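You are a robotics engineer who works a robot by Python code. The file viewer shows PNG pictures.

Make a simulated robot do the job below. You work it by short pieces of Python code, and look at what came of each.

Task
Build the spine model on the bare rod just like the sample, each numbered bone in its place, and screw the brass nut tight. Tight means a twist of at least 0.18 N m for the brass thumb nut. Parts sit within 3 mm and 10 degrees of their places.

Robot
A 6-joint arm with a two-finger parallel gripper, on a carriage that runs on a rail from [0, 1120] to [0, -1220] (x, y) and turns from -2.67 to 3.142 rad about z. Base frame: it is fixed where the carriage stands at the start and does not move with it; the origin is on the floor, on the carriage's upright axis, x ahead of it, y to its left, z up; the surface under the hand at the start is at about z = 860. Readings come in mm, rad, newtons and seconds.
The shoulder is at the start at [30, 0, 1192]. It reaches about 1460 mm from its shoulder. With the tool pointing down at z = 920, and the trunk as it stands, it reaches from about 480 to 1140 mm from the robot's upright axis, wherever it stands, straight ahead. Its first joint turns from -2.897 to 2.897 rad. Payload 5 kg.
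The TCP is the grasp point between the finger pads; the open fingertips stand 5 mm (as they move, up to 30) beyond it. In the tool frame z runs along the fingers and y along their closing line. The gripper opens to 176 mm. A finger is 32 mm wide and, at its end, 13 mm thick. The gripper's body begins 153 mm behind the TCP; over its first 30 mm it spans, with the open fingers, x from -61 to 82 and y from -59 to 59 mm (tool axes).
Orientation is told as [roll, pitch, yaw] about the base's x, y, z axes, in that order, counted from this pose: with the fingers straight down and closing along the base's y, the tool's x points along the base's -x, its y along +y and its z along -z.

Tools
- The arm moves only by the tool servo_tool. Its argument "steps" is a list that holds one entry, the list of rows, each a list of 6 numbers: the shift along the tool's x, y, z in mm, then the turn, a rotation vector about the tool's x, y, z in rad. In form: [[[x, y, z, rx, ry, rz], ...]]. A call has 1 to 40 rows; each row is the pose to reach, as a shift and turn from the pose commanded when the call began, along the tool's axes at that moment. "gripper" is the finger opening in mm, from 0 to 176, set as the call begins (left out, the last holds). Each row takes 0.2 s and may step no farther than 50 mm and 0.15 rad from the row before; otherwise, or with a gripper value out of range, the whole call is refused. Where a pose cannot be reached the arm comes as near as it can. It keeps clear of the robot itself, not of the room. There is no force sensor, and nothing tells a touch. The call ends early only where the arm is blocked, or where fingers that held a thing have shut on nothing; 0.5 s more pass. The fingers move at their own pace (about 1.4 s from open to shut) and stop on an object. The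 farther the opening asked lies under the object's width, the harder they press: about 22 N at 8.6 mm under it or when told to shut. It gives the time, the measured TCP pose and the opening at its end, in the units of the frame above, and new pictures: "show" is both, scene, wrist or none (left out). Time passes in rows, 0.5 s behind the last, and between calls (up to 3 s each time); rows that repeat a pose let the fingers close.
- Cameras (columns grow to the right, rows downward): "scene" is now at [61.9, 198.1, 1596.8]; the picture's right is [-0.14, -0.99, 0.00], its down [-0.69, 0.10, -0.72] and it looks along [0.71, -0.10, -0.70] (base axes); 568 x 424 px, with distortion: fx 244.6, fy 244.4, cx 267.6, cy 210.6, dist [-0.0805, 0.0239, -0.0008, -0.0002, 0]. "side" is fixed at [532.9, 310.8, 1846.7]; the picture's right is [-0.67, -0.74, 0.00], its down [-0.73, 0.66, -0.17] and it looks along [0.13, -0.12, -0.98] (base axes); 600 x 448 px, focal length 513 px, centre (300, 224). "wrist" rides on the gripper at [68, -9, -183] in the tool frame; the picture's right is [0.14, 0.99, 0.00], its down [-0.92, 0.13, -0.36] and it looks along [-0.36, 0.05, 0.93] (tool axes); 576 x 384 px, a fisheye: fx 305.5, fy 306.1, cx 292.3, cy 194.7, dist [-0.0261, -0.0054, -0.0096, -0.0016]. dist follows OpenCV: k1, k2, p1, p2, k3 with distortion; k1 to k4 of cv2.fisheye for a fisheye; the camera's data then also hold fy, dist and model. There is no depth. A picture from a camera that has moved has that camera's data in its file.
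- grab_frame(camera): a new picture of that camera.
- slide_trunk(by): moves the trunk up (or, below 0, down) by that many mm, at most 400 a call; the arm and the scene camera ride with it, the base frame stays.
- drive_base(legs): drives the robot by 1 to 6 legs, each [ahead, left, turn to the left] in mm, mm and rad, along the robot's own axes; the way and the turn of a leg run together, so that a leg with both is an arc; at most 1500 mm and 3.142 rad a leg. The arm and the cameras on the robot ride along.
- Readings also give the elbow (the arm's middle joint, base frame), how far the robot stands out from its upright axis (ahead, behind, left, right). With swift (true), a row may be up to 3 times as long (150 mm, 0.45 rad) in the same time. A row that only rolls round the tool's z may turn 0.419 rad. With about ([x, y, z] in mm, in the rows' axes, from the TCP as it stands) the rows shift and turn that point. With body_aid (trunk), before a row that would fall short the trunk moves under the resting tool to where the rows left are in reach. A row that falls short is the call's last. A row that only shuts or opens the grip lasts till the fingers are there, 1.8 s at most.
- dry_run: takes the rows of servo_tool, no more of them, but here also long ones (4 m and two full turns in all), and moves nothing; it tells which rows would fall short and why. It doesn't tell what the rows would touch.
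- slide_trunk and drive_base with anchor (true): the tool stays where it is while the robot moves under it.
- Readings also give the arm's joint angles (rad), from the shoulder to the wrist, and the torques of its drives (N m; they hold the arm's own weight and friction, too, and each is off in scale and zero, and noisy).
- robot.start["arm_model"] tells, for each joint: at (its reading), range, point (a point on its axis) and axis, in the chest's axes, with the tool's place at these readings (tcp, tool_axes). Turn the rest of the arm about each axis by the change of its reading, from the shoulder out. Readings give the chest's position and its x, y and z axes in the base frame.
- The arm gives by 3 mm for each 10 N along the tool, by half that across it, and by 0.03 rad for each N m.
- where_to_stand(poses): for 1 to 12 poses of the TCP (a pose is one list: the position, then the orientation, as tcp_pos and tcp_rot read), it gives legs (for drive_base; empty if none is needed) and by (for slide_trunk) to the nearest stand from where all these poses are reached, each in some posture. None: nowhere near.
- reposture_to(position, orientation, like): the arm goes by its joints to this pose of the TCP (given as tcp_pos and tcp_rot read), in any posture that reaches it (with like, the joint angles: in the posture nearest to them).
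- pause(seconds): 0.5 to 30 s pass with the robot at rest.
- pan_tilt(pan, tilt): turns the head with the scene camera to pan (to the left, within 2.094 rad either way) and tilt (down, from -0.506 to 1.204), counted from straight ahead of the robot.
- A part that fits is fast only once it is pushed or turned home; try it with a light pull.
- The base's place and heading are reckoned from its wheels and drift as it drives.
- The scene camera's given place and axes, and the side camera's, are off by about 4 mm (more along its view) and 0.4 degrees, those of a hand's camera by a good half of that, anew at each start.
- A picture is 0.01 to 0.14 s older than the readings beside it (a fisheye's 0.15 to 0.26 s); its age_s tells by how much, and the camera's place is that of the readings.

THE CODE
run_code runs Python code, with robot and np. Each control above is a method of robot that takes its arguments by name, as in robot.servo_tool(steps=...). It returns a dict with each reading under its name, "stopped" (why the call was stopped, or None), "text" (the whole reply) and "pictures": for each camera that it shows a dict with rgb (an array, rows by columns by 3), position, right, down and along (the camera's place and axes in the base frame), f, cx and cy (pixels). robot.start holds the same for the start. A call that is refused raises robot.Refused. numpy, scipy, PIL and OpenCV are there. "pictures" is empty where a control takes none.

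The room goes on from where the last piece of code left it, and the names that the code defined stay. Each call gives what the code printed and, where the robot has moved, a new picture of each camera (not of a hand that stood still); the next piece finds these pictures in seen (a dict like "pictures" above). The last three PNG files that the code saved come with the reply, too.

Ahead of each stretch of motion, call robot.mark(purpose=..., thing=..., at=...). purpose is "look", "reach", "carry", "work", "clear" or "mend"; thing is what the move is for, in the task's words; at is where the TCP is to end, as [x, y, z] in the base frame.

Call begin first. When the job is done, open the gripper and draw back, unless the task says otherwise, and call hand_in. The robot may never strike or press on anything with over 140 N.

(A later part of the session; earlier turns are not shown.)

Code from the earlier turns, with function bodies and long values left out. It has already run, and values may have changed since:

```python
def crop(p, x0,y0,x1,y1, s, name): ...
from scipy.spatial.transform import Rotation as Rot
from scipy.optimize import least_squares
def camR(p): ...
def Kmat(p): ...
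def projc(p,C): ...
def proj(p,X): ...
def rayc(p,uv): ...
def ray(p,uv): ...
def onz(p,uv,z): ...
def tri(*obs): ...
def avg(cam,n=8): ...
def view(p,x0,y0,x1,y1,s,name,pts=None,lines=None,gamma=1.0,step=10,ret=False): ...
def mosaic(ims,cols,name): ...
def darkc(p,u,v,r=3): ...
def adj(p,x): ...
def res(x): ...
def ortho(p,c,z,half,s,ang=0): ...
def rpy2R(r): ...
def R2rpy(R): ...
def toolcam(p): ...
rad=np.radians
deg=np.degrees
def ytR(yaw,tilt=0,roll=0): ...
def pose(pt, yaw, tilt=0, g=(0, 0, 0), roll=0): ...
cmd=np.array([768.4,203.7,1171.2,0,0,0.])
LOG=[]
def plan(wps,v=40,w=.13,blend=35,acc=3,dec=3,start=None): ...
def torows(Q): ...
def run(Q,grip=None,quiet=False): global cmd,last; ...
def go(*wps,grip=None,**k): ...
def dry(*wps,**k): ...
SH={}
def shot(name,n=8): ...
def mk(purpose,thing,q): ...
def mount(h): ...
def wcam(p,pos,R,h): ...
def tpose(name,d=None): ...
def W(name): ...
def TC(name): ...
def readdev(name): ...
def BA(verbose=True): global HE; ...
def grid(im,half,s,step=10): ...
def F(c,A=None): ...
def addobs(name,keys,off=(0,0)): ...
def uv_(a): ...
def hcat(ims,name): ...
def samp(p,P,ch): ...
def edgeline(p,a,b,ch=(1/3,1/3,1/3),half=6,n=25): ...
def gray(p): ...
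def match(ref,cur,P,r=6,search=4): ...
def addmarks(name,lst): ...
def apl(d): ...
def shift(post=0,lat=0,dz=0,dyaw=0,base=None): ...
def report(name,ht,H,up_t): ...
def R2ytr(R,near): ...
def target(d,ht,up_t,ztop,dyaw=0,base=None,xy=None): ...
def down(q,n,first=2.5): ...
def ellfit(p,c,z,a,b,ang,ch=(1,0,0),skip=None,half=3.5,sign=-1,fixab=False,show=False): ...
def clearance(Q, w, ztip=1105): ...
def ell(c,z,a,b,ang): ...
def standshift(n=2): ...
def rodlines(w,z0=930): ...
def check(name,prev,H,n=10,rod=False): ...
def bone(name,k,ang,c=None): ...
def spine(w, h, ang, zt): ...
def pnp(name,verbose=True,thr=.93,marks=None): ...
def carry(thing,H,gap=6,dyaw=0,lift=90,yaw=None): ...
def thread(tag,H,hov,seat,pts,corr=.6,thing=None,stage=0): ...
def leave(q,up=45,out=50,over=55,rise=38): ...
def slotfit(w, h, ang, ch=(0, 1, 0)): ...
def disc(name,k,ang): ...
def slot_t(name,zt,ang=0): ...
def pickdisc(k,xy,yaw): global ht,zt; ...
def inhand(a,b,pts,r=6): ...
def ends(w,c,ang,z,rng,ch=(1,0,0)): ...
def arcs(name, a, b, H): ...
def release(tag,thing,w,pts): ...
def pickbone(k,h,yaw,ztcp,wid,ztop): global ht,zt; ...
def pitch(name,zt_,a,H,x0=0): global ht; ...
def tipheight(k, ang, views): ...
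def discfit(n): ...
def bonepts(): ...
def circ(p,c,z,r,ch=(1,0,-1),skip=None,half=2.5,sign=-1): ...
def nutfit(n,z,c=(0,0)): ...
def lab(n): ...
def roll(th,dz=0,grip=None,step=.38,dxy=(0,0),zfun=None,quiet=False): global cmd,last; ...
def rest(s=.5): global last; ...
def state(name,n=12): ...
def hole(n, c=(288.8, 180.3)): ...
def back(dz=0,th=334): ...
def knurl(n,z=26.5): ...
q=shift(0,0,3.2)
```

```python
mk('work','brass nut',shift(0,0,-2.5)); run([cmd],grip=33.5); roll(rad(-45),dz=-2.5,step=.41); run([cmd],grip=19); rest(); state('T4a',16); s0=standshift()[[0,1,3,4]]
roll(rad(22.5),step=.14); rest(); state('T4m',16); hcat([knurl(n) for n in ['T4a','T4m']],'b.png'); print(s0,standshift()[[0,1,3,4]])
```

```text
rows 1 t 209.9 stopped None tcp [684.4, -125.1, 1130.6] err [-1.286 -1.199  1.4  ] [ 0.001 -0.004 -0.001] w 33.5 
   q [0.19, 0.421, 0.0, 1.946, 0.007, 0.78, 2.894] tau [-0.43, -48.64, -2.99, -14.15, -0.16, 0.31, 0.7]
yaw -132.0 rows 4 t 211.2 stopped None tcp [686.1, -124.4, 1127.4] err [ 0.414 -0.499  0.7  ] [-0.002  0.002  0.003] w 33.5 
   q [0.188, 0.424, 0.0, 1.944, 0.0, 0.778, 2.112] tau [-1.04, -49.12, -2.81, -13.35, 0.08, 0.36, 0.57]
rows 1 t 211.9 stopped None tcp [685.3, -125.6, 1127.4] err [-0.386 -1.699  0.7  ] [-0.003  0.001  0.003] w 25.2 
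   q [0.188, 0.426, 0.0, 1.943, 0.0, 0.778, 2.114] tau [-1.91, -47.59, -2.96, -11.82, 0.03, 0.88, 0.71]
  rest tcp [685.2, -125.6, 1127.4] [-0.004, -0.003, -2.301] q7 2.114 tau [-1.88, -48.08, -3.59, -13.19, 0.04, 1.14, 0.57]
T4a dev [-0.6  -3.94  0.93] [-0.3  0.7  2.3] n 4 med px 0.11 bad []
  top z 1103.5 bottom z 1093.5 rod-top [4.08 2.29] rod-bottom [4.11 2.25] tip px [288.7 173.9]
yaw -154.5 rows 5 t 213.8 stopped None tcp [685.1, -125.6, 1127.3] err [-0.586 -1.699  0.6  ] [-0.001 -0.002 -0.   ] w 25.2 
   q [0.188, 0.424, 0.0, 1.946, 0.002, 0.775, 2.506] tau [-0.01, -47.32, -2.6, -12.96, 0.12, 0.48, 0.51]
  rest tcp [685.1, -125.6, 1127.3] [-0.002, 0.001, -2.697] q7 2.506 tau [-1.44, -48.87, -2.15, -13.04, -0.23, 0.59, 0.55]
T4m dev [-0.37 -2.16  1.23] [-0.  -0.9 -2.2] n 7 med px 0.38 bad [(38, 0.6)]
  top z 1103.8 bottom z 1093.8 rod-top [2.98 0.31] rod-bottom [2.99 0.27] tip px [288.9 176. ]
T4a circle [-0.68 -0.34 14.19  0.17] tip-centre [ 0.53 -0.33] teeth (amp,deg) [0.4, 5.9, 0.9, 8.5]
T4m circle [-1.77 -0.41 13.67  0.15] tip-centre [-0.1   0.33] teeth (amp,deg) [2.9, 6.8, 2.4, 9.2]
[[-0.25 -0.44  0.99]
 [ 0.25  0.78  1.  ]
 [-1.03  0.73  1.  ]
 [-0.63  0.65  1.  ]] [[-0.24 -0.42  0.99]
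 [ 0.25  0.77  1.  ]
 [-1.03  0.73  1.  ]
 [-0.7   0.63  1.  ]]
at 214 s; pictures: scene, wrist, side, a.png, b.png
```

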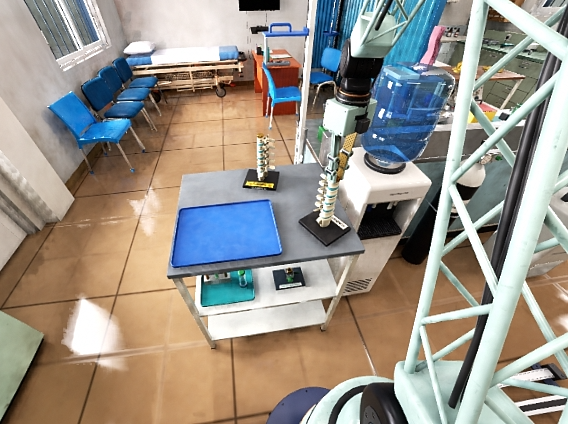

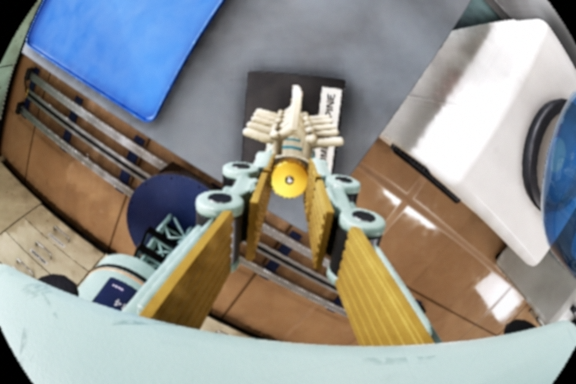

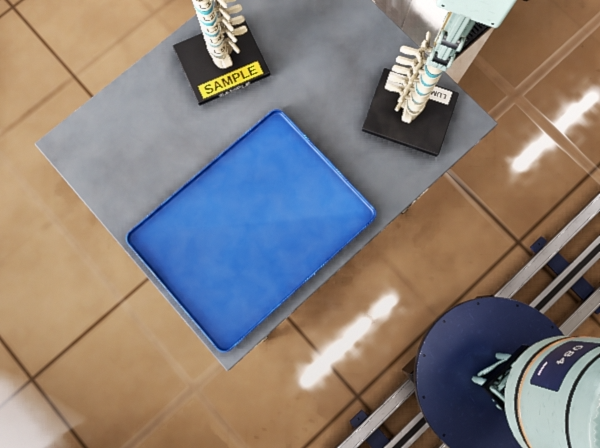

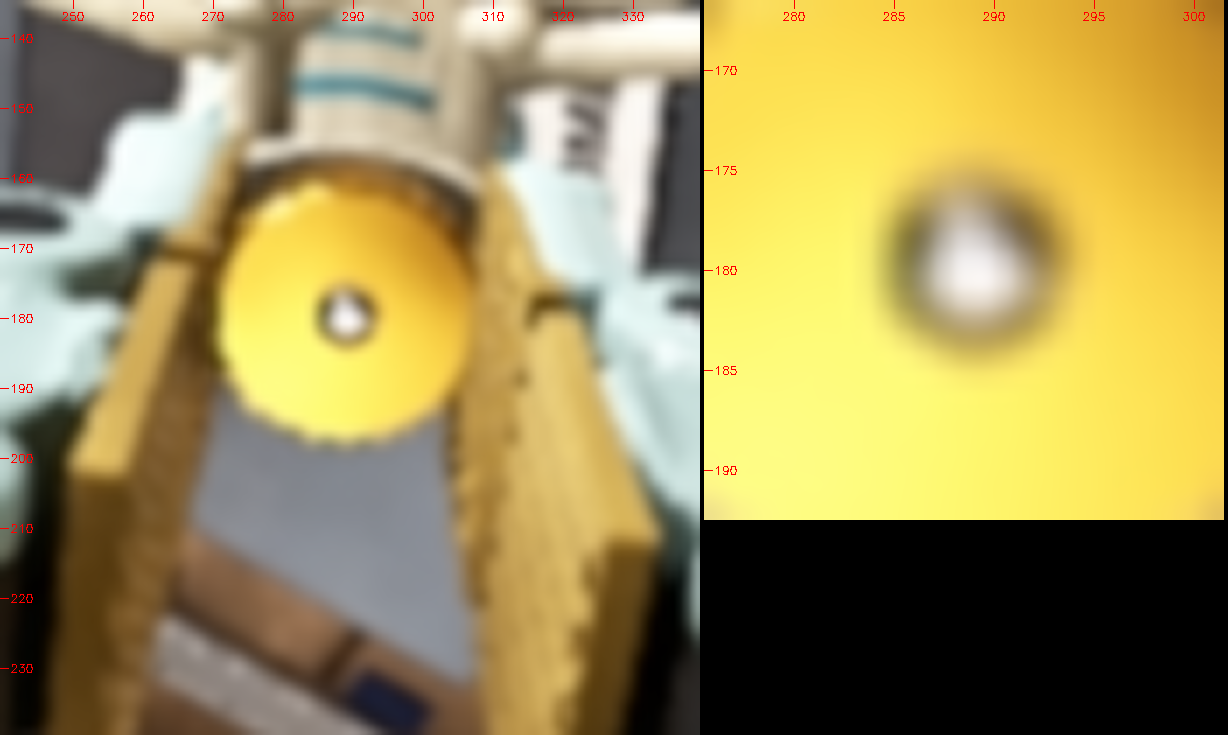

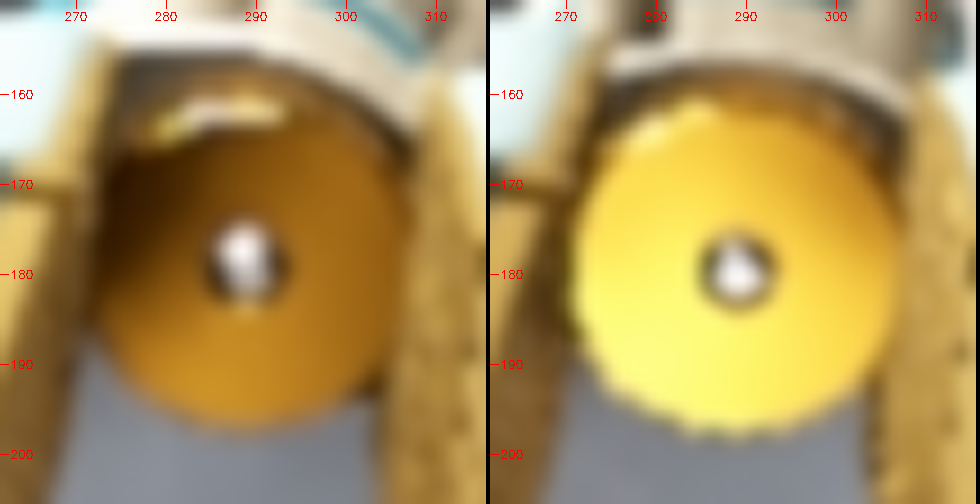

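```python
mk('work','brass nut',cmd); roll(rad(22.5),step=.25)
mk('work','brass nut',shift(0,0,2.6)); run([cmd,shift(0,0,2.6)],grip=33.5); roll(rad(-315),step=.41); run([cmd],grip=19); rest(); state('T5a',16)
hcat([knurl(n) for n in ['T3m','T5a']],'b.png')
if last['width']>24 and tpose('T5a')[0][2]>1129.2:
    mk('work','brass nut',shift(0,0,-.5)); roll(rad(315),dz=-.5,step=.34); rest(); state('T5b',16); hcat([knurl(n) for n in ['T2b','T3b','T5b']],'c.png'); print(standshift()[[0,1,3,4]])
```

```text
yaw -177.0 rows 3 t 215.2 stopped None tcp [685.1, -125.5, 1127.3] err [-0.586 -1.599  0.6  ] [-0.    -0.003 -0.002] w 25.2 
   q [0.188, 0.424, 0.0, 1.946, 0.002, 0.773, 2.902] tau [-2.93, -49.69, -1.92, -13.02, 0.63, 0.4, 0.56]
rows 2 t 216.5 stopped None tcp [686.0, -124.6, 1130.0] err [ 0.314 -0.699  0.7  ] [ 0.    -0.005 -0.002] w 33.8 
   q [0.188, 0.421, 0.0, 1.946, 0.002, 0.777, 2.902] tau [-1.03, -47.52, -2.25, -13.19, -0.01, 0.46, 0.7]
yaw 138.0 rows 15 t 220.6 stopped None tcp [685.9, -125.0, 1129.5] err [ 0.214 -1.099  0.2  ] [-0.002 -0.001  0.005] w 33.8 
   q [0.187, 0.421, 0.0, 1.944, 0.0, 0.778, -2.599] tau [-2.33, -45.99, -2.62, -13.22, 0.2, 0.48, 0.73]
rows 1 t 221.1 stopped None tcp [686.2, -124.9, 1129.5] err [ 0.514 -0.999  0.2  ] [-0.003 -0.004  0.006] w 25.0 
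   q [0.188, 0.421, 0.0, 1.944, 0.002, 0.778, -2.602] tau [-1.2, -47.63, -0.95, -11.35, -0.3, 0.64, 0.85]
  rest tcp [686.2, -124.9, 1129.5] [0.001, -0.001, 2.412] q7 -2.602 tau [-0.79, -48.09, -2.81, -13.46, -0.39, 0.54, 0.62]
T5a dev [ 1.88 -1.32  0.56] [-0.6 -1.4  2.4] n 13 med px 0.22 bad []
  top z 1105.8 bottom z 1095.8 rod-top [-0.5  -0.36] rod-bottom [-0.49 -0.4 ] tip px [289.8 179. ]
T3m circle [-0.69 -0.03 14.64  0.16] tip-centre [-0.1 -0.1] teeth (amp,deg) [2.9, 11.3, 5.7, 9.1]
T5a circle [-0.33 -0.33 14.5   0.18] tip-centre [-0.24  0.07] teeth (amp,deg) [2.6, 7.0, 7.1, 8.0]
yaw -177.0 rows 18 t 225.9 stopped None tcp [686.6, -124.6, 1129.5] err [ 0.914 -0.699  0.7  ] [-0.005 -0.002 -0.004] w 25.0 
   q [0.187, 0.421, 0.0, 1.944, -0.003, 0.777, 2.908] tau [-0.84, -48.58, -2.82, -10.74, -0.34, 1.93, 0.52]
  rest tcp [686.7, -124.6, 1129.5] [0.002, -0.005, -3.095] q7 2.909 tau [-0.95, -50.14, -2.11, -10.84, -0.12, 1.91, 0.82]
T5b dev [ 1.35 -1.33  0.76] [-2.   0.7 -5.2] n 10 med px 0.18 bad [(17, 1.8)]
  top z 1105.5 bottom z 1095.5 rod-top [ 0.9  -0.07] rod-bottom [ 0.93 -0.1 ] tip px [288.6 178.1]
T2b circle [-1.13 -0.13 13.74  0.18] tip-centre [ 0.23 -0.07] teeth (amp,deg) [2.6, 6.3, 1.2, 7.6]
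T3b circle [-3.16 -0.23 13.66  0.12] tip-centre [ 0.11 -0.36] teeth (amp,deg) [2.6, 6.1, 3.3, 6.2]
T5b circle [-0.73 -0.24 13.64  0.1 ] tip-centre [ 0.19 -0.4 ] teeth (amp,deg) [2.6, 7.0, 1.3, 7.4]
[[-0.13 -0.41  0.99]
 [ 0.21  0.79  1.  ]
 [-1.04  0.72  1.  ]
 [-0.85  0.6   1.  ]]
at 226 s; pictures: scene, wrist, side, b.png, a.png, c.png
```

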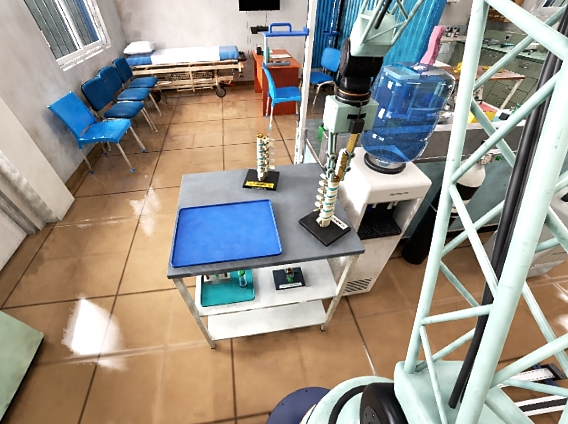

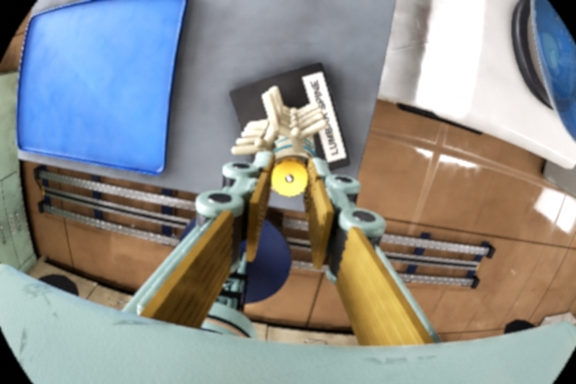

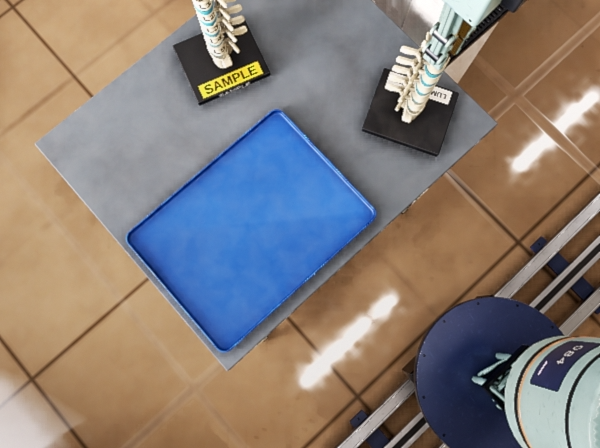

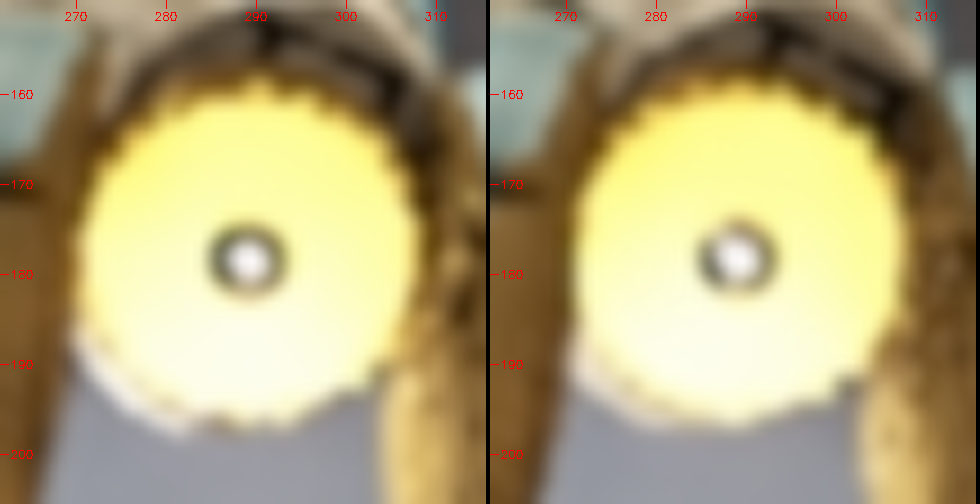

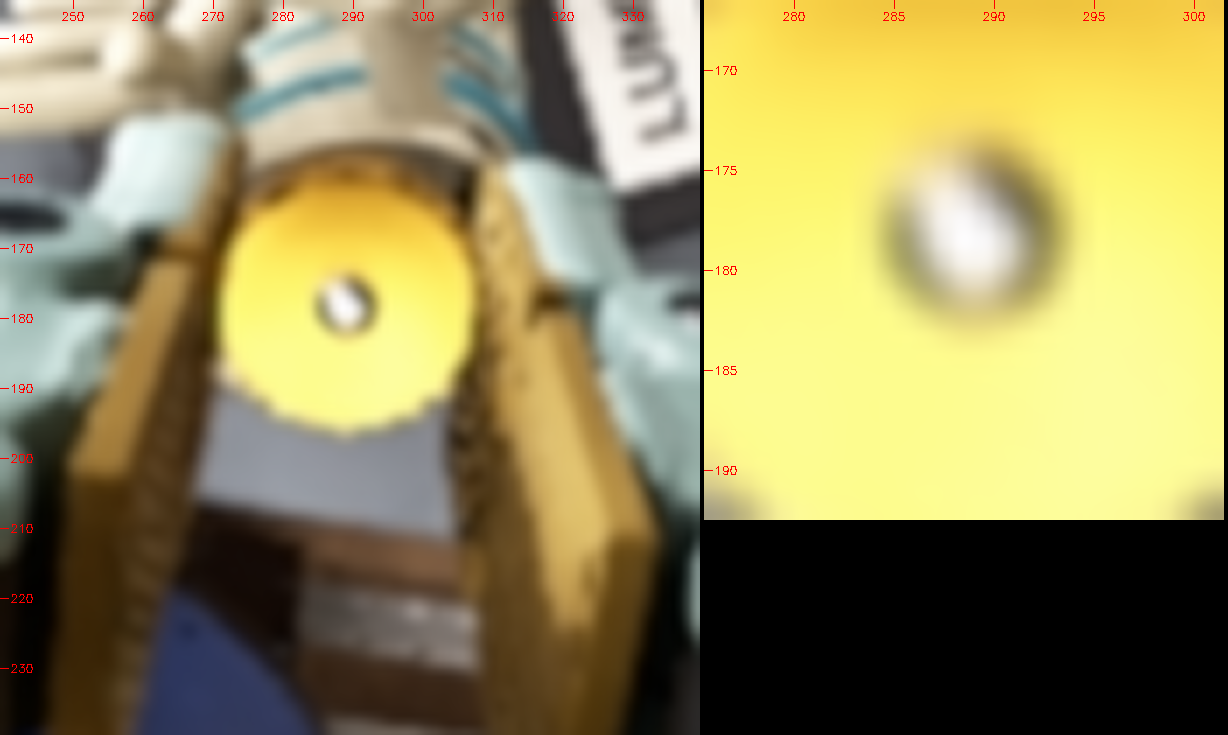

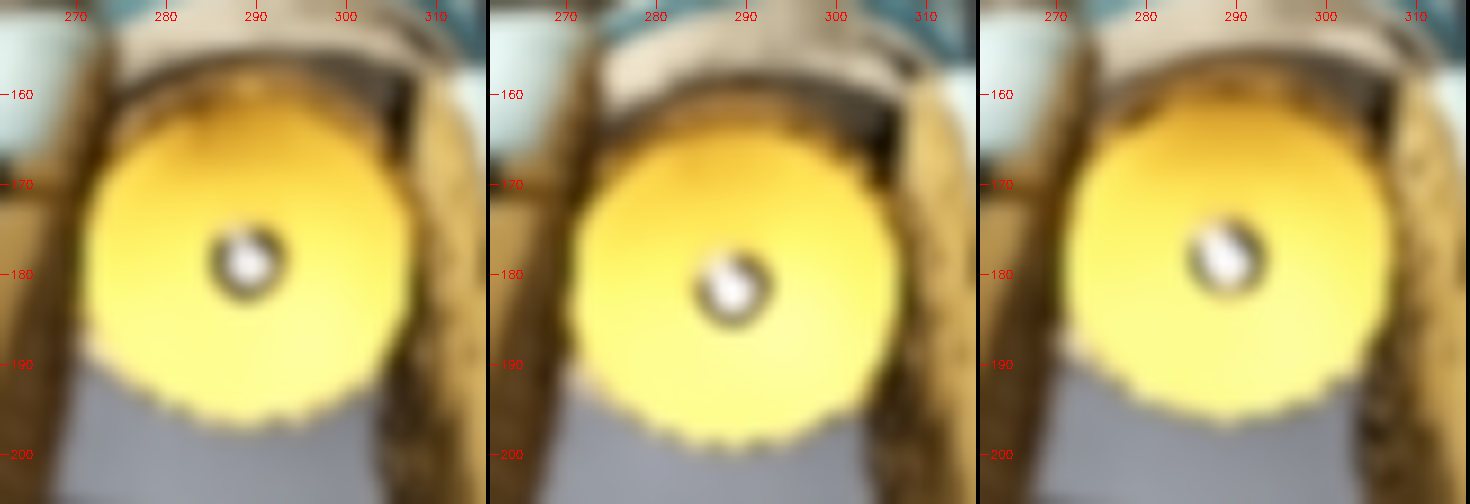

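```python
import inspect
for c,r in LOG[-32:]:
    print(r['time'], 'yaw %.1f'%deg(c[3]), 'z %.1f'%c[2], r['tcp_pos'], 'yawread %.1f'%deg(r['tcp_rot'][2]), 'w', r['width'], 'q7',r['joint angles'][6],'tau', r['joint torques'])
g=robot.grab_frame(camera='wrist'); print({k:v for k,v in g.items() if k not in ('pictures',)})
```

```text
167.0 yaw 24.0 z 1153.4 [684.1, -124.9, 1153.2] yawread 24.2 w 41.9 q7 -0.614 tau [-2.59, -49.03, -3.1, -13.86, -0.07, 0.61, 0.84]
168.2 yaw 24.0 z 1137.4 [686.9, -125.9, 1137.7] yawread 24.2 w 41.9 q7 -0.616 tau [-1.54, -48.84, -3.17, -13.95, -0.06, 0.23, 0.75]
169.6 yaw 24.0 z 1112.4 [684.6, -125.8, 1112.1] yawread 24.2 w 41.9 q7 -0.614 tau [-1.46, -48.93, -1.66, -13.63, -0.15, 0.23, 0.77]
170.1 yaw 24.0 z 1112.4 [684.6, -125.7, 1112.2] yawread 24.2 w 51.5 q7 -0.614 tau [-1.68, -48.34, -3.91, -11.94, -0.27, 0.47, 0.65]
173.8 yaw 95.0 z 925.0 [598.6, 34.4, 926.0] yawread 94.9 w 52.2 q7 -1.585 tau [0.12, -49.58, -2.36, -5.89, -0.04, 0.42, 0.73]
175.2 yaw 95.0 z 889.7 [597.1, 34.1, 890.1] yawread 94.9 w 37.9 q7 -1.581 tau [-2.52, -52.32, -1.28, -4.46, -0.19, 0.32, 0.67]
176.0 yaw 95.0 z 889.7 [597.0, 34.1, 889.9] yawread 94.9 w 25.5 q7 -1.581 tau [-1.09, -51.61, -2.37, -6.35, 0.11, 0.39, 0.78]
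180.4 yaw 156.0 z 1141.3 [687.2, -127.0, 1142.1] yawread 156.0 w 25.5 q7 -2.92 tau [-1.47, -49.18, -3.46, -13.92, -0.01, 0.49, 0.74]
181.0 yaw 156.0 z 1137.3 [687.3, -124.8, 1139.2] yawread 156.0 w 25.5 q7 -2.915 tau [1.29, -49.88, -1.98, -13.19, 0.08, 0.24, 0.75]
181.9 yaw 156.0 z 1131.3 [687.4, -123.9, 1133.1] yawread 156.0 w 25.5 q7 -2.916 tau [-1.72, -48.71, -2.96, -14.86, -0.13, 0.68, 0.65]
182.5 yaw 156.0 z 1127.8 [686.6, -125.7, 1129.4] yawread 155.9 w 25.5 q7 -2.915 tau [-1.47, -49.53, -1.94, -13.14, 0.29, 1.34, 1.39]
183.0 yaw 156.0 z 1124.3 [686.6, -125.7, 1129.3] yawread 155.9 w 25.5 q7 -2.916 tau [1.43, -42.87, -1.68, -10.53, -0.66, 1.05, 0.64]
185.2 yaw 28.0 z 1125.1 [685.9, -125.5, 1129.5] yawread 28.2 w 25.5 q7 -0.691 tau [1.04, -46.09, -2.77, -13.5, -0.67, -0.01, 0.07]
186.7 yaw 28.0 z 1129.3 [684.7, -126.2, 1130.0] yawread 28.1 w 33.5 q7 -0.677 tau [0.54, -47.92, -2.05, -12.91, 0.0, 0.45, 0.66]
189.3 yaw 157.0 z 1130.4 [686.5, -123.8, 1130.6] yawread 157.2 w 33.5 q7 -2.934 tau [-0.84, -48.08, -3.4, -13.93, -0.05, 0.61, 0.64]
190.0 yaw 157.0 z 1130.4 [686.5, -124.2, 1130.9] yawread 157.2 w 25.5 q7 -2.936 tau [-0.38, -49.4, -2.88, -12.25, -0.08, 0.46, 0.6]
195.0 yaw -177.0 z 1129.6 [686.1, -124.1, 1130.2] yawread -177.1 w 25.2 q7 2.904 tau [-0.78, -49.53, -3.06, -11.62, -0.12, 0.04, 0.54]
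196.3 yaw -177.0 z 1129.6 [686.2, -124.2, 1130.2] yawread -177.2 w 33.4 q7 2.906 tau [1.16, -48.48, -1.65, -14.3, -0.37, 0.32, 0.84]
200.8 yaw 157.0 z 1129.6 [686.1, -123.8, 1130.1] yawread 157.3 w 33.4 q7 -2.932 tau [-0.51, -48.65, -2.78, -13.56, 0.06, 0.48, 0.64]
201.6 yaw 157.0 z 1129.6 [686.0, -123.9, 1130.2] yawread 156.9 w 26.6 q7 -2.922 tau [0.73, -49.71, -1.91, -12.57, -0.15, 0.53, 0.56]
202.4 yaw 157.0 z 1132.8 [686.0, -123.8, 1130.2] yawread 156.8 w 26.6 q7 -2.92 tau [-3.5, -55.5, -2.09, -14.95, 0.37, 0.75, 0.85]
204.0 yaw 134.5 z 1129.6 [686.1, -123.8, 1130.3] yawread 134.4 w 26.6 q7 -2.538 tau [-0.17, -49.57, -2.27, -13.73, 0.23, 0.25, 0.6]
208.6 yaw -177.0 z 1129.2 [687.5, -125.2, 1128.7] yawread -177.2 w 25.0 q7 2.896 tau [-0.53, -47.05, -2.69, -9.45, -0.23, 3.44, 0.09]
209.9 yaw -177.0 z 1129.2 [684.4, -125.1, 1130.6] yawread -177.0 w 33.5 q7 2.894 tau [-0.43, -48.64, -2.99, -14.15, -0.16, 0.31, 0.7]
211.2 yaw -132.0 z 1126.7 [686.1, -124.4, 1127.4] yawread -131.8 w 33.5 q7 2.112 tau [-1.04, -49.12, -2.81, -13.35, 0.08, 0.36, 0.57]
211.9 yaw -132.0 z 1126.7 [685.3, -125.6, 1127.4] yawread -131.8 w 25.2 q7 2.114 tau [-1.91, -47.59, -2.96, -11.82, 0.03, 0.88, 0.71]
213.8 yaw -154.5 z 1126.7 [685.1, -125.6, 1127.3] yawread -154.5 w 25.2 q7 2.506 tau [-0.01, -47.32, -2.6, -12.96, 0.12, 0.48, 0.51]
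215.2 yaw -177.0 z 1126.7 [685.1, -125.5, 1127.3] yawread -177.1 w 25.2 q7 2.902 tau [-2.93, -49.69, -1.92, -13.02, 0.63, 0.4, 0.56]
216.5 yaw -177.0 z 1129.3 [686.0, -124.6, 1130.0] yawread -177.1 w 33.8 q7 2.902 tau [-1.03, -47.52, -2.25, -13.19, -0.01, 0.46, 0.7]
220.6 yaw 138.0 z 1129.3 [685.9, -125.0, 1129.5] yawread 138.3 w 33.8 q7 -2.599 tau [-2.33, -45.99, -2.62, -13.22, 0.2, 0.48, 0.73]
221.1 yaw 138.0 z 1129.3 [686.2, -124.9, 1129.5] yawread 138.4 w 25.0 q7 -2.602 tau [-1.2, -47.63, -0.95, -11.35, -0.3, 0.64, 0.85]
225.9 yaw -177.0 z 1128.8 [686.6, -124.6, 1129.5] yawread -177.2 w 25.0 q7 2.908 tau [-0.84, -48.58, -2.82, -10.74, -0.34, 1.93, 0.52]
{'stopped': None, 'text': 'taken', 'taken': ''}
at 226 s; pictures: none, as the robot has not moved
```

```python
print(list(SH.keys())[-14:])
ims=[]
for n in list(SH.keys())[-9:]:
    try: ims.append(knurl(n))
    except Exception as e: print(n,e)
hcat(ims[-3:],'b.png')
p=SH['T5b']
hcat([view(p,240,135,340,240,7,'',ret=True),view(p,276,167,302,193,20,'',ret=True,step=5)],'a.png')
```

```text
['T1', 'T1b', 'T1c', 'T1o', 'T2a', 'T2b', 'T3a', 'T3pull', 'T3m', 'T3b', 'T4a', 'T4m', 'T5a', 'T5b']
T2b circle [-1.13 -0.13 13.74  0.18] tip-centre [ 0.23 -0.07] teeth (amp,deg) [2.6, 6.3, 1.2, 7.6]
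T3a circle [-0.57 -0.47 14.2   0.15] tip-centre [0.01 0.35] teeth (amp,deg) [2.5, 9.3, 4.5, 11.9]
T3pull circle [-0.5  -0.51 14.21  0.14] tip-centre [-0.08  0.32] teeth (amp,deg) [2.2, 9.0, 4.7, 12.1]
T3m circle [-0.69 -0.03 14.64  0.16] tip-centre [-0.1 -0.1] teeth (amp,deg) [2.9, 11.3, 5.7, 9.1]
T3b circle [-3.16 -0.23 13.66  0.12] tip-centre [ 0.11 -0.36] teeth (amp,deg) [2.6, 6.1, 3.3, 6.2]
T4a circle [-0.68 -0.34 14.19  0.17] tip-centre [ 0.53 -0.33] teeth (amp,deg) [0.4, 5.9, 0.9, 8.5]
T4m circle [-1.77 -0.41 13.67  0.15] tip-centre [-0.1   0.33] teeth (amp,deg) [2.9, 6.8, 2.4, 9.2]
T5a circle [-0.33 -0.33 14.5   0.18] tip-centre [-0.24  0.07] teeth (amp,deg) [2.6, 7.0, 7.1, 8.0]
T5b circle [-0.73 -0.24 13.64  0.1 ] tip-centre [ 0.19 -0.4 ] teeth (amp,deg) [2.6, 7.0, 1.3, 7.4]
at 226 s; pictures: b.png, a.png
```

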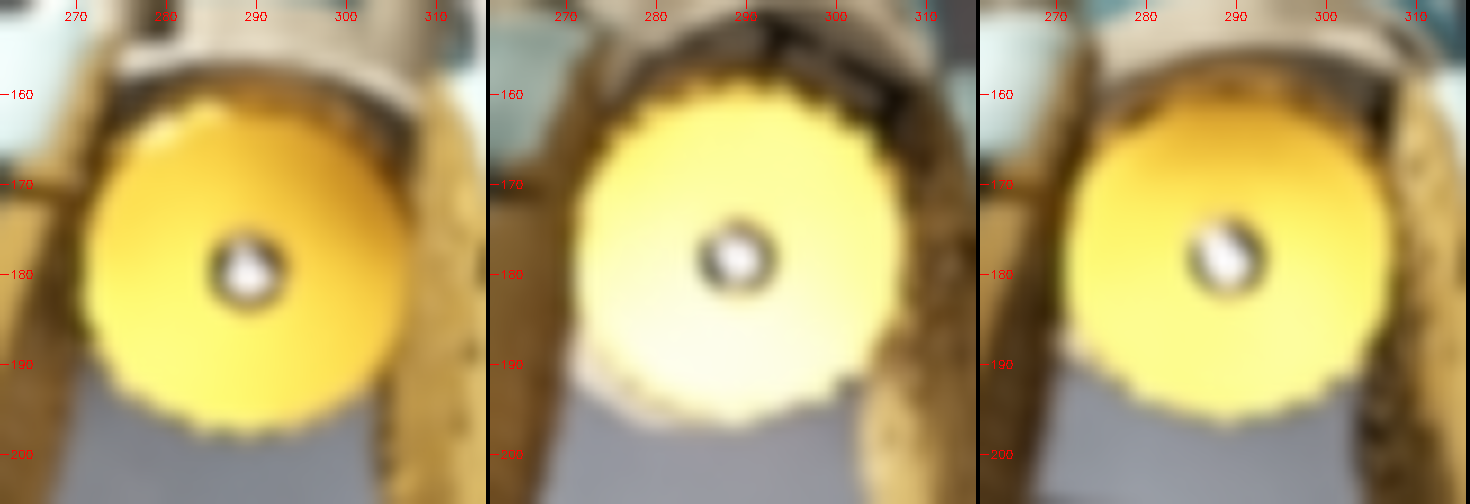

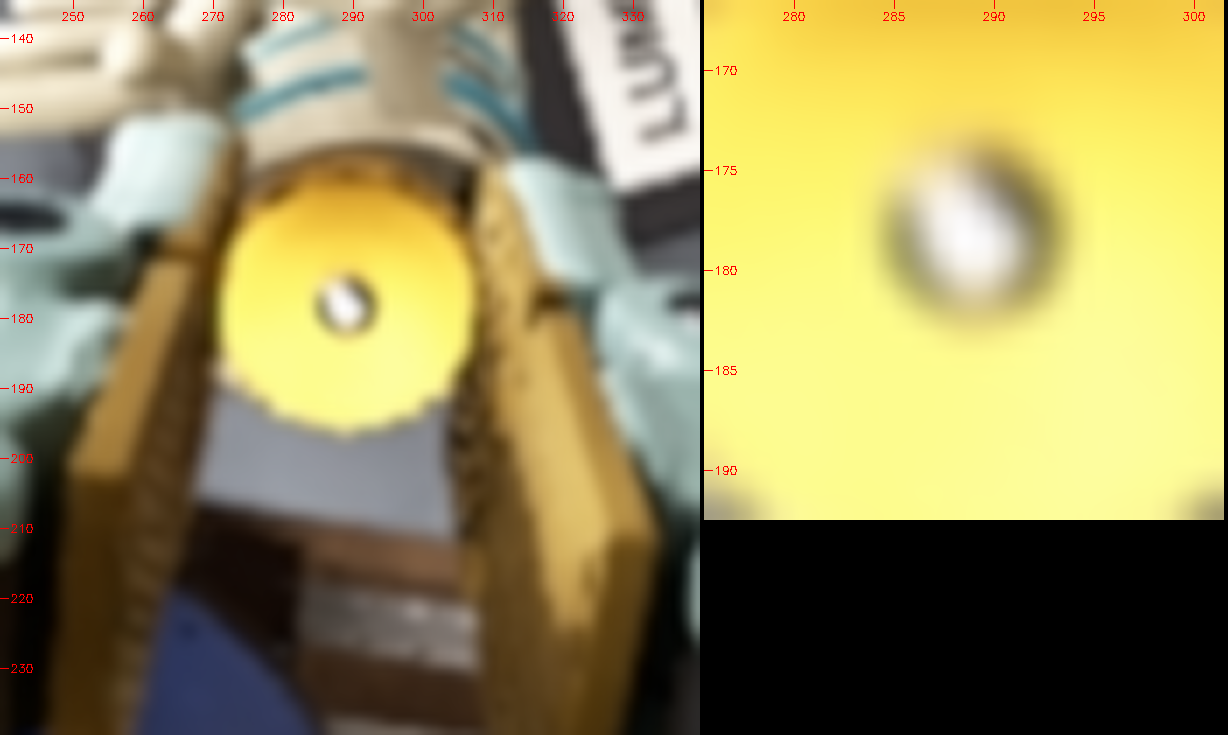

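```python
def stroke(th,dz=0,grip=None,step=.38,lead=1):
    global cmd,last
    n=1
    while True:
        k=np.arange(n); sp=np.minimum(1,np.minimum((k+1)/2,(n-k)/2.5))
        if sp.sum()*step>=abs(th): break
        n+=1
    t=np.cumsum(sp)/sp.sum(); Rc=ytR(*cmd[3:])
    D=np.c_[np.zeros((n,2)),dz*t]
    rows=[[0.]*6]*lead+[[float(a) for a in np.r_[Rc.T@d,0,0,th*a_]] for d,a_ in zip(D,t)]
    r=robot.servo_tool(steps=[rows],**({} if grip is None else {'gripper':float(grip)})); last=r
    cmd=np.r_[cmd[:3]+D[-1],R2ytr(Rc@Rot.from_euler('z',th).as_matrix(),cmd[3]-th)]
    e=Rot.from_matrix(rpy2R(r['tcp_rot'])@ytR(*cmd[3:]).T).as_rotvec(); LOG.append((cmd.copy(),{k:v for k,v in r.items() if k!='pictures'}))
    print('yaw %.1f'%deg(cmd[3]),'rows',n,'t',r['time'],'stopped',r['stopped'],'tcp',r['tcp_pos'],'err',np.array(r['tcp_pos'])-cmd[:3],e,'w',r['width'],'\n   q',r['joint angles'],'tau',r['joint torques'])
    if r['stopped']: print(r['text'])
    return r
mk('work','brass nut',cmd)
stroke(rad(-315),dz=.1,grip=33.5,step=.41)
if not last['stopped']:
    stroke(rad(292.5),dz=-.5,grip=19,step=.34)
    rest(); state('T6b',16); im=knurl('T6b'); print(standshift()[[0,1,3,4]])
```

```text
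yaw 138.0 rows 15 t 231.1 stopped None tcp [686.5, -125.0, 1129.0] err [ 0.814 -1.099  0.1  ] [ 0.    -0.002  0.006] w 33.5 
   q [0.19, 0.422, 0.0, 1.943, 0.005, 0.78, -2.609] tau [-0.27, -48.71, -1.93, -14.02, -0.25, 0.37, 0.54]
yaw -154.5 rows 17 t 235.6 stopped None tcp [685.9, -124.9, 1128.7] err [ 0.214 -0.999  0.3  ] [-0.001  0.007  0.003] w 25.4 
   q [0.188, 0.426, 0.0, 1.939, 0.0, 0.787, 2.508] tau [-0.92, -50.95, -1.43, -11.45, 0.12, 0.17, 0.6]
  rest tcp [685.8, -124.9, 1128.7] [-0.005, -0.005, -2.693] q7 2.506 tau [0.43, -48.66, -3.51, -13.33, 0.14, 0.32, 0.65]
T6b dev [ 2.15 -0.85  0.59] [2.6 3.  2.5] n 8 med px 0.29 bad [(16, 1.6), (17, 0.9)]
  top z 1104.9 bottom z 1094.9 rod-top [0.19 0.25] rod-bottom [0.22 0.17] tip px [288.6 179.2]
T6b circle [-0.94 -0.41 13.4   0.14] tip-centre [-0.14  0.31] teeth (amp,deg) [1.6, 6.2, 2.5, 8.2]
[[ 0.05 -0.32  0.99]
 [ 0.15  0.81  1.  ]
 [-1.03  0.72  1.  ]
 [-0.99  0.58  1.  ]]
at 236 s; pictures: scene, wrist, side, a.png
```

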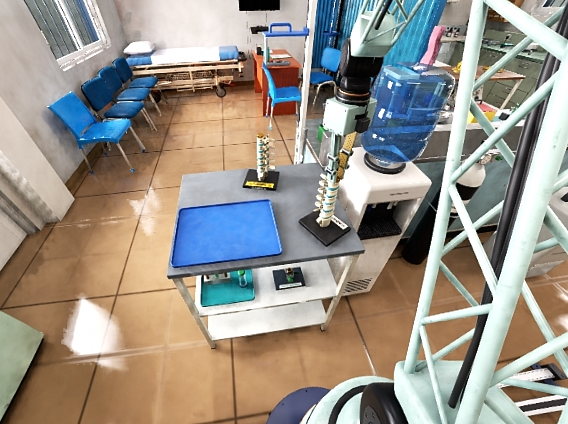

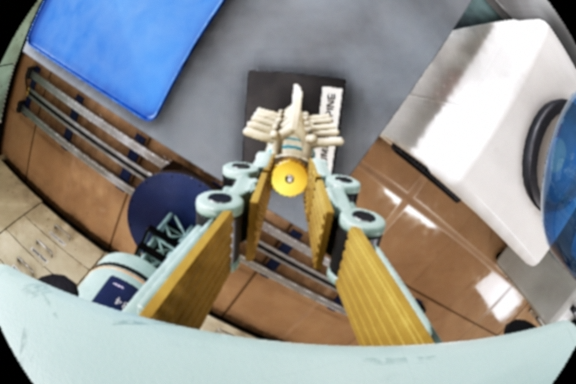

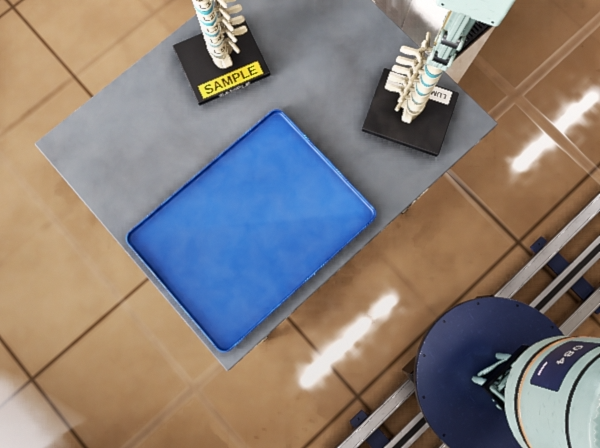

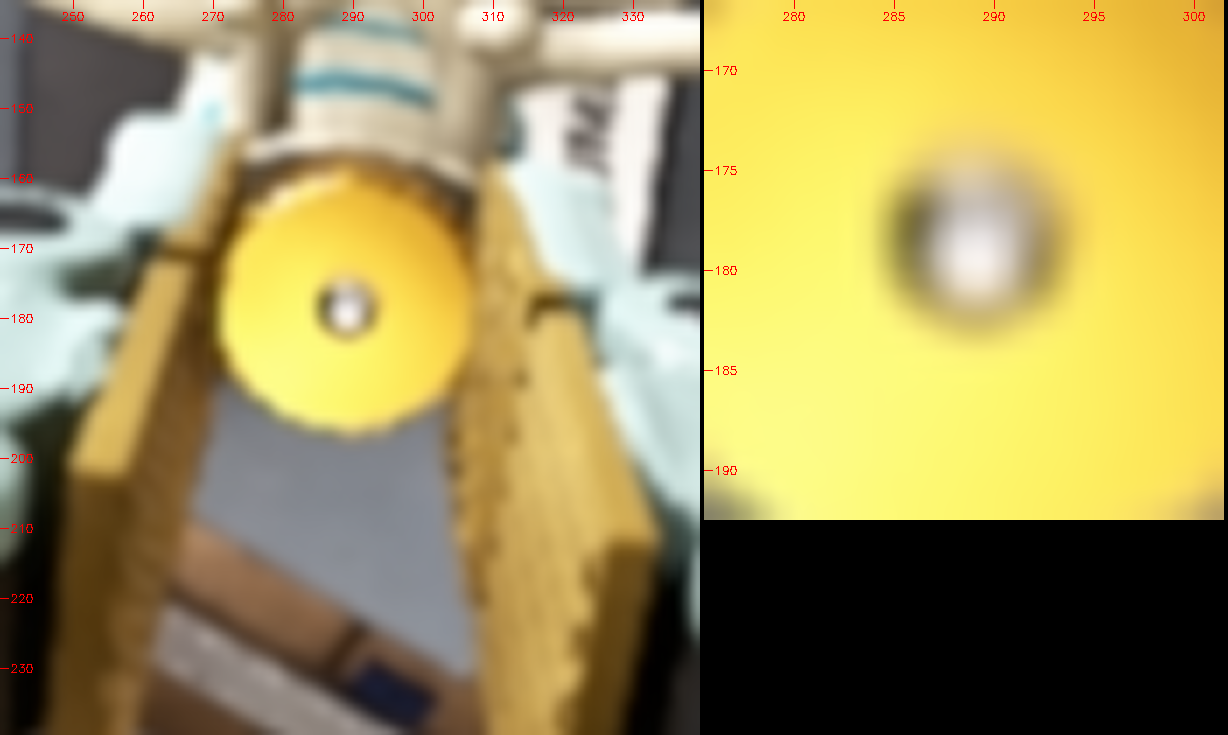

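```python
import cv2
from scipy.ndimage import map_coordinates
def pshift(a,b,box,ch=None):
    A=SH[a]['rgb'].astype(float); B=SH[b]['rgb'].astype(float)
    ch=np.array([1,1,1])/3 if ch is None else np.array(ch)
    A=A@ch; B=B@ch
    u,v=np.meshgrid(np.arange(box[0],box[2]+.1,.5),np.arange(box[1],box[3]+.1,.5))
    Ia=map_coordinates(A,[v,u],order=3); Ia=(Ia-Ia.mean())/Ia.std()
    def f(d):
        Ib=map_coordinates(B,[v+d[1],u+d[0]],order=3); Ib=(Ib-Ib.mean())/Ib.std(); return (Ia-Ib).ravel()
    best=min((least_squares(f,[0,d0],diff_step=None,x_scale=1,method='lm') for d0 in (-2,-.5,.5,2)),key=lambda s:s.cost)
    return best.x.round(2),round(1-best.cost/Ia.size,3)
for a,b in [('T4m','T6b'),('T2b','T5b'),('T2b','T3b')]:
    print(a,b,SH[a]['read']['tcp_pos'],SH[b]['read']['tcp_pos'])
    for nm,box,ch in [('rim',(280,152,302,159),(0,0,1)),('disc',(280,141,300,151),(1,0,0)),('far edge',(276,190,302,201),(0,1,-1)),('near edge',(277,157,302,166),(1,0,-1)),('hole',(283,173,296,186),(1,0,0)),('holeB',(283,173,296,186),(0,1,-1))]:
        print('  ',nm,pshift(a,b,box,ch))
hcat([view(SH[n],262,140,316,206,9,'',ret=True) for n in ['T4m','T6b']],'b.png')
hcat([view(SH[n],262,140,316,206,9,'',ret=True) for n in ['T2b','T3b','T5b']],'c.png')
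```

```text
T4m T6b [685.1, -125.6, 1127.3] [685.8, -124.9, 1128.7]
   rim (array([-0.16, -0.46]), np.float64(0.968))
   disc (array([ 0.02, -0.41]), np.float64(0.986))
   far edge (array([ 0.29, -1.48]), np.float64(0.999))
   near edge (array([ 0.82, -0.63]), np.float64(0.989))
   hole (array([ 0.04, -0.85]), np.float64(0.943))
   holeB (array([ 0.05, -1.2 ]), np.float64(0.998))
T2b T5b [686.2, -124.1, 1130.2] [686.7, -124.6, 1129.5]
   rim (array([0.85, 0.16]), np.float64(0.975))
   disc (array([-0.1 ,  0.05]), np.float64(0.963))
   far edge (array([-0.14, -0.59]), np.float64(0.999))
   near edge (array([-0.62, -0.19]), np.float64(0.988))
   hole (array([-0.11, -0.26]), np.float64(0.883))
   holeB (array([-0.07, -0.62]), np.float64(0.996))
T2b T3b [686.2, -124.1, 1130.2] [687.4, -125.2, 1128.7]
   rim (array([0.43, 2.62]), np.float64(0.946))
   disc (array([-0.25,  2.98]), np.float64(0.961))
   far edge (array([-0.57,  2.45]), np.float64(0.999))
   near edge (array([-1.08,  2.77]), np.float64(0.992))
   hole (array([-0.49,  3.16]), np.float64(0.944))
   holeB (array([-0.4 ,  3.08]), np.float64(0.99))
at 236 s; pictures: b.png, c.png
```

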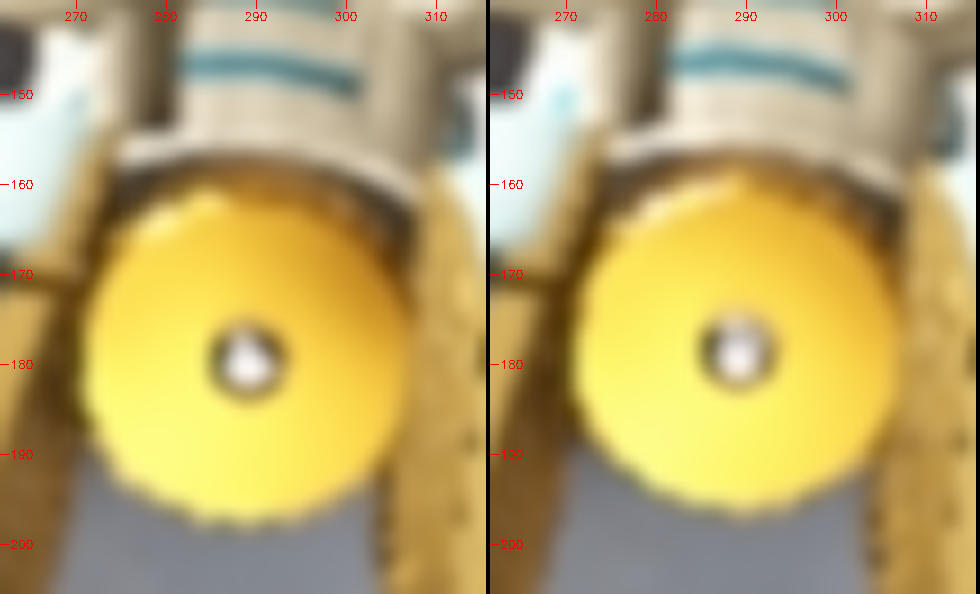

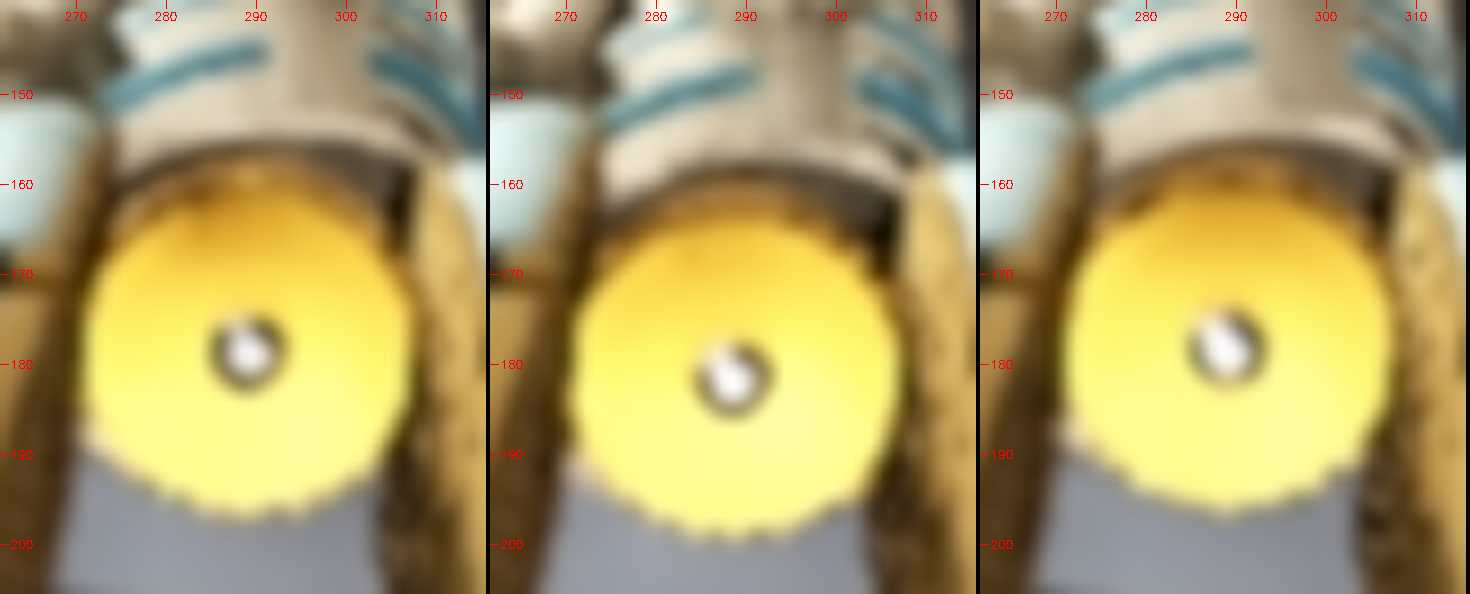

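```python
mk('work','brass nut',cmd)
stroke(rad(-312),dz=0,grip=33.5,step=.41)
if not last['stopped']:
    stroke(rad(334.5),dz=-.4,grip=19,step=.34)
    rest(); state('T7b',16); im=knurl('T7b'); print(standshift()[[0,1,3,4]])
    for nm,box,ch in [('rim',(280,152,302,159),(0,0,1)),('disc',(280,141,300,151),(1,0,0)),('far edge',(276,190,302,201),(0,1,-1)),('hole',(283,173,296,186),(1,0,0))]:
        print('  ',nm,pshift('T5b','T7b',box,ch))
    hcat([view(SH[n],230,80,350,210,6,'',ret=True) for n in ['T5b','T7b']],'b.png')
```

```text
yaw 157.5 rows 15 t 240.7 stopped None tcp [686.2, -122.7, 1129.5] err [0.514 1.201 1.1  ] [ 0.002 -0.002  0.007] w 33.5 
   q [0.188, 0.422, 0.0, 1.944, 0.007, 0.78, -2.948] tau [-1.76, -49.79, -2.45, -13.26, -0.07, 0.47, 0.72]
yaw -177.0 rows 19 t 246.0 stopped None tcp [684.9, -125.5, 1128.5] err [-0.786 -1.599  0.5  ] [-0.002  0.     0.002] w 25.1 
   q [0.188, 0.422, 0.0, 1.944, 0.0, 0.778, 2.899] tau [-2.19, -49.28, -3.67, -11.17, 0.65, 0.51, 1.12]
  rest tcp [684.9, -125.4, 1128.5] [-0.001, -0.004, -3.089] q7 2.901 tau [-1.8, -48.82, -2.84, -12.47, 0.66, 0.47, 0.87]
T7b dev [ 2.23 -1.59  0.31] [-0.6 -0.3  0.7] n 10 med px 0.17 bad [(17, 1.9)]
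  top z 1104.2 bottom z 1094.2 rod-top [0.21 0.57] rod-bottom [0.23 0.53] tip px [288.1 179.7]
T7b circle [-0.61 -0.2  13.57  0.1 ] tip-centre [-0.17 -0.34] teeth (amp,deg) [2.9, 5.8, 0.7, 5.8]
[[-0.11 -1.29  0.99]
 [ 0.39  1.11  1.  ]
 [-2.    0.64  1.  ]
 [-1.77  1.06  1.  ]]
   rim (array([0.95, 0.23]), np.float64(0.991))
   disc (array([ 0.63, -0.03]), np.float64(0.938))
   far edge (array([ 0.11, -0.2 ]), np.float64(0.999))
   hole (array([-0.15, -0.42]), np.float64(0.951))
at 247 s; pictures: scene, wrist, side, a.png, b.png
```

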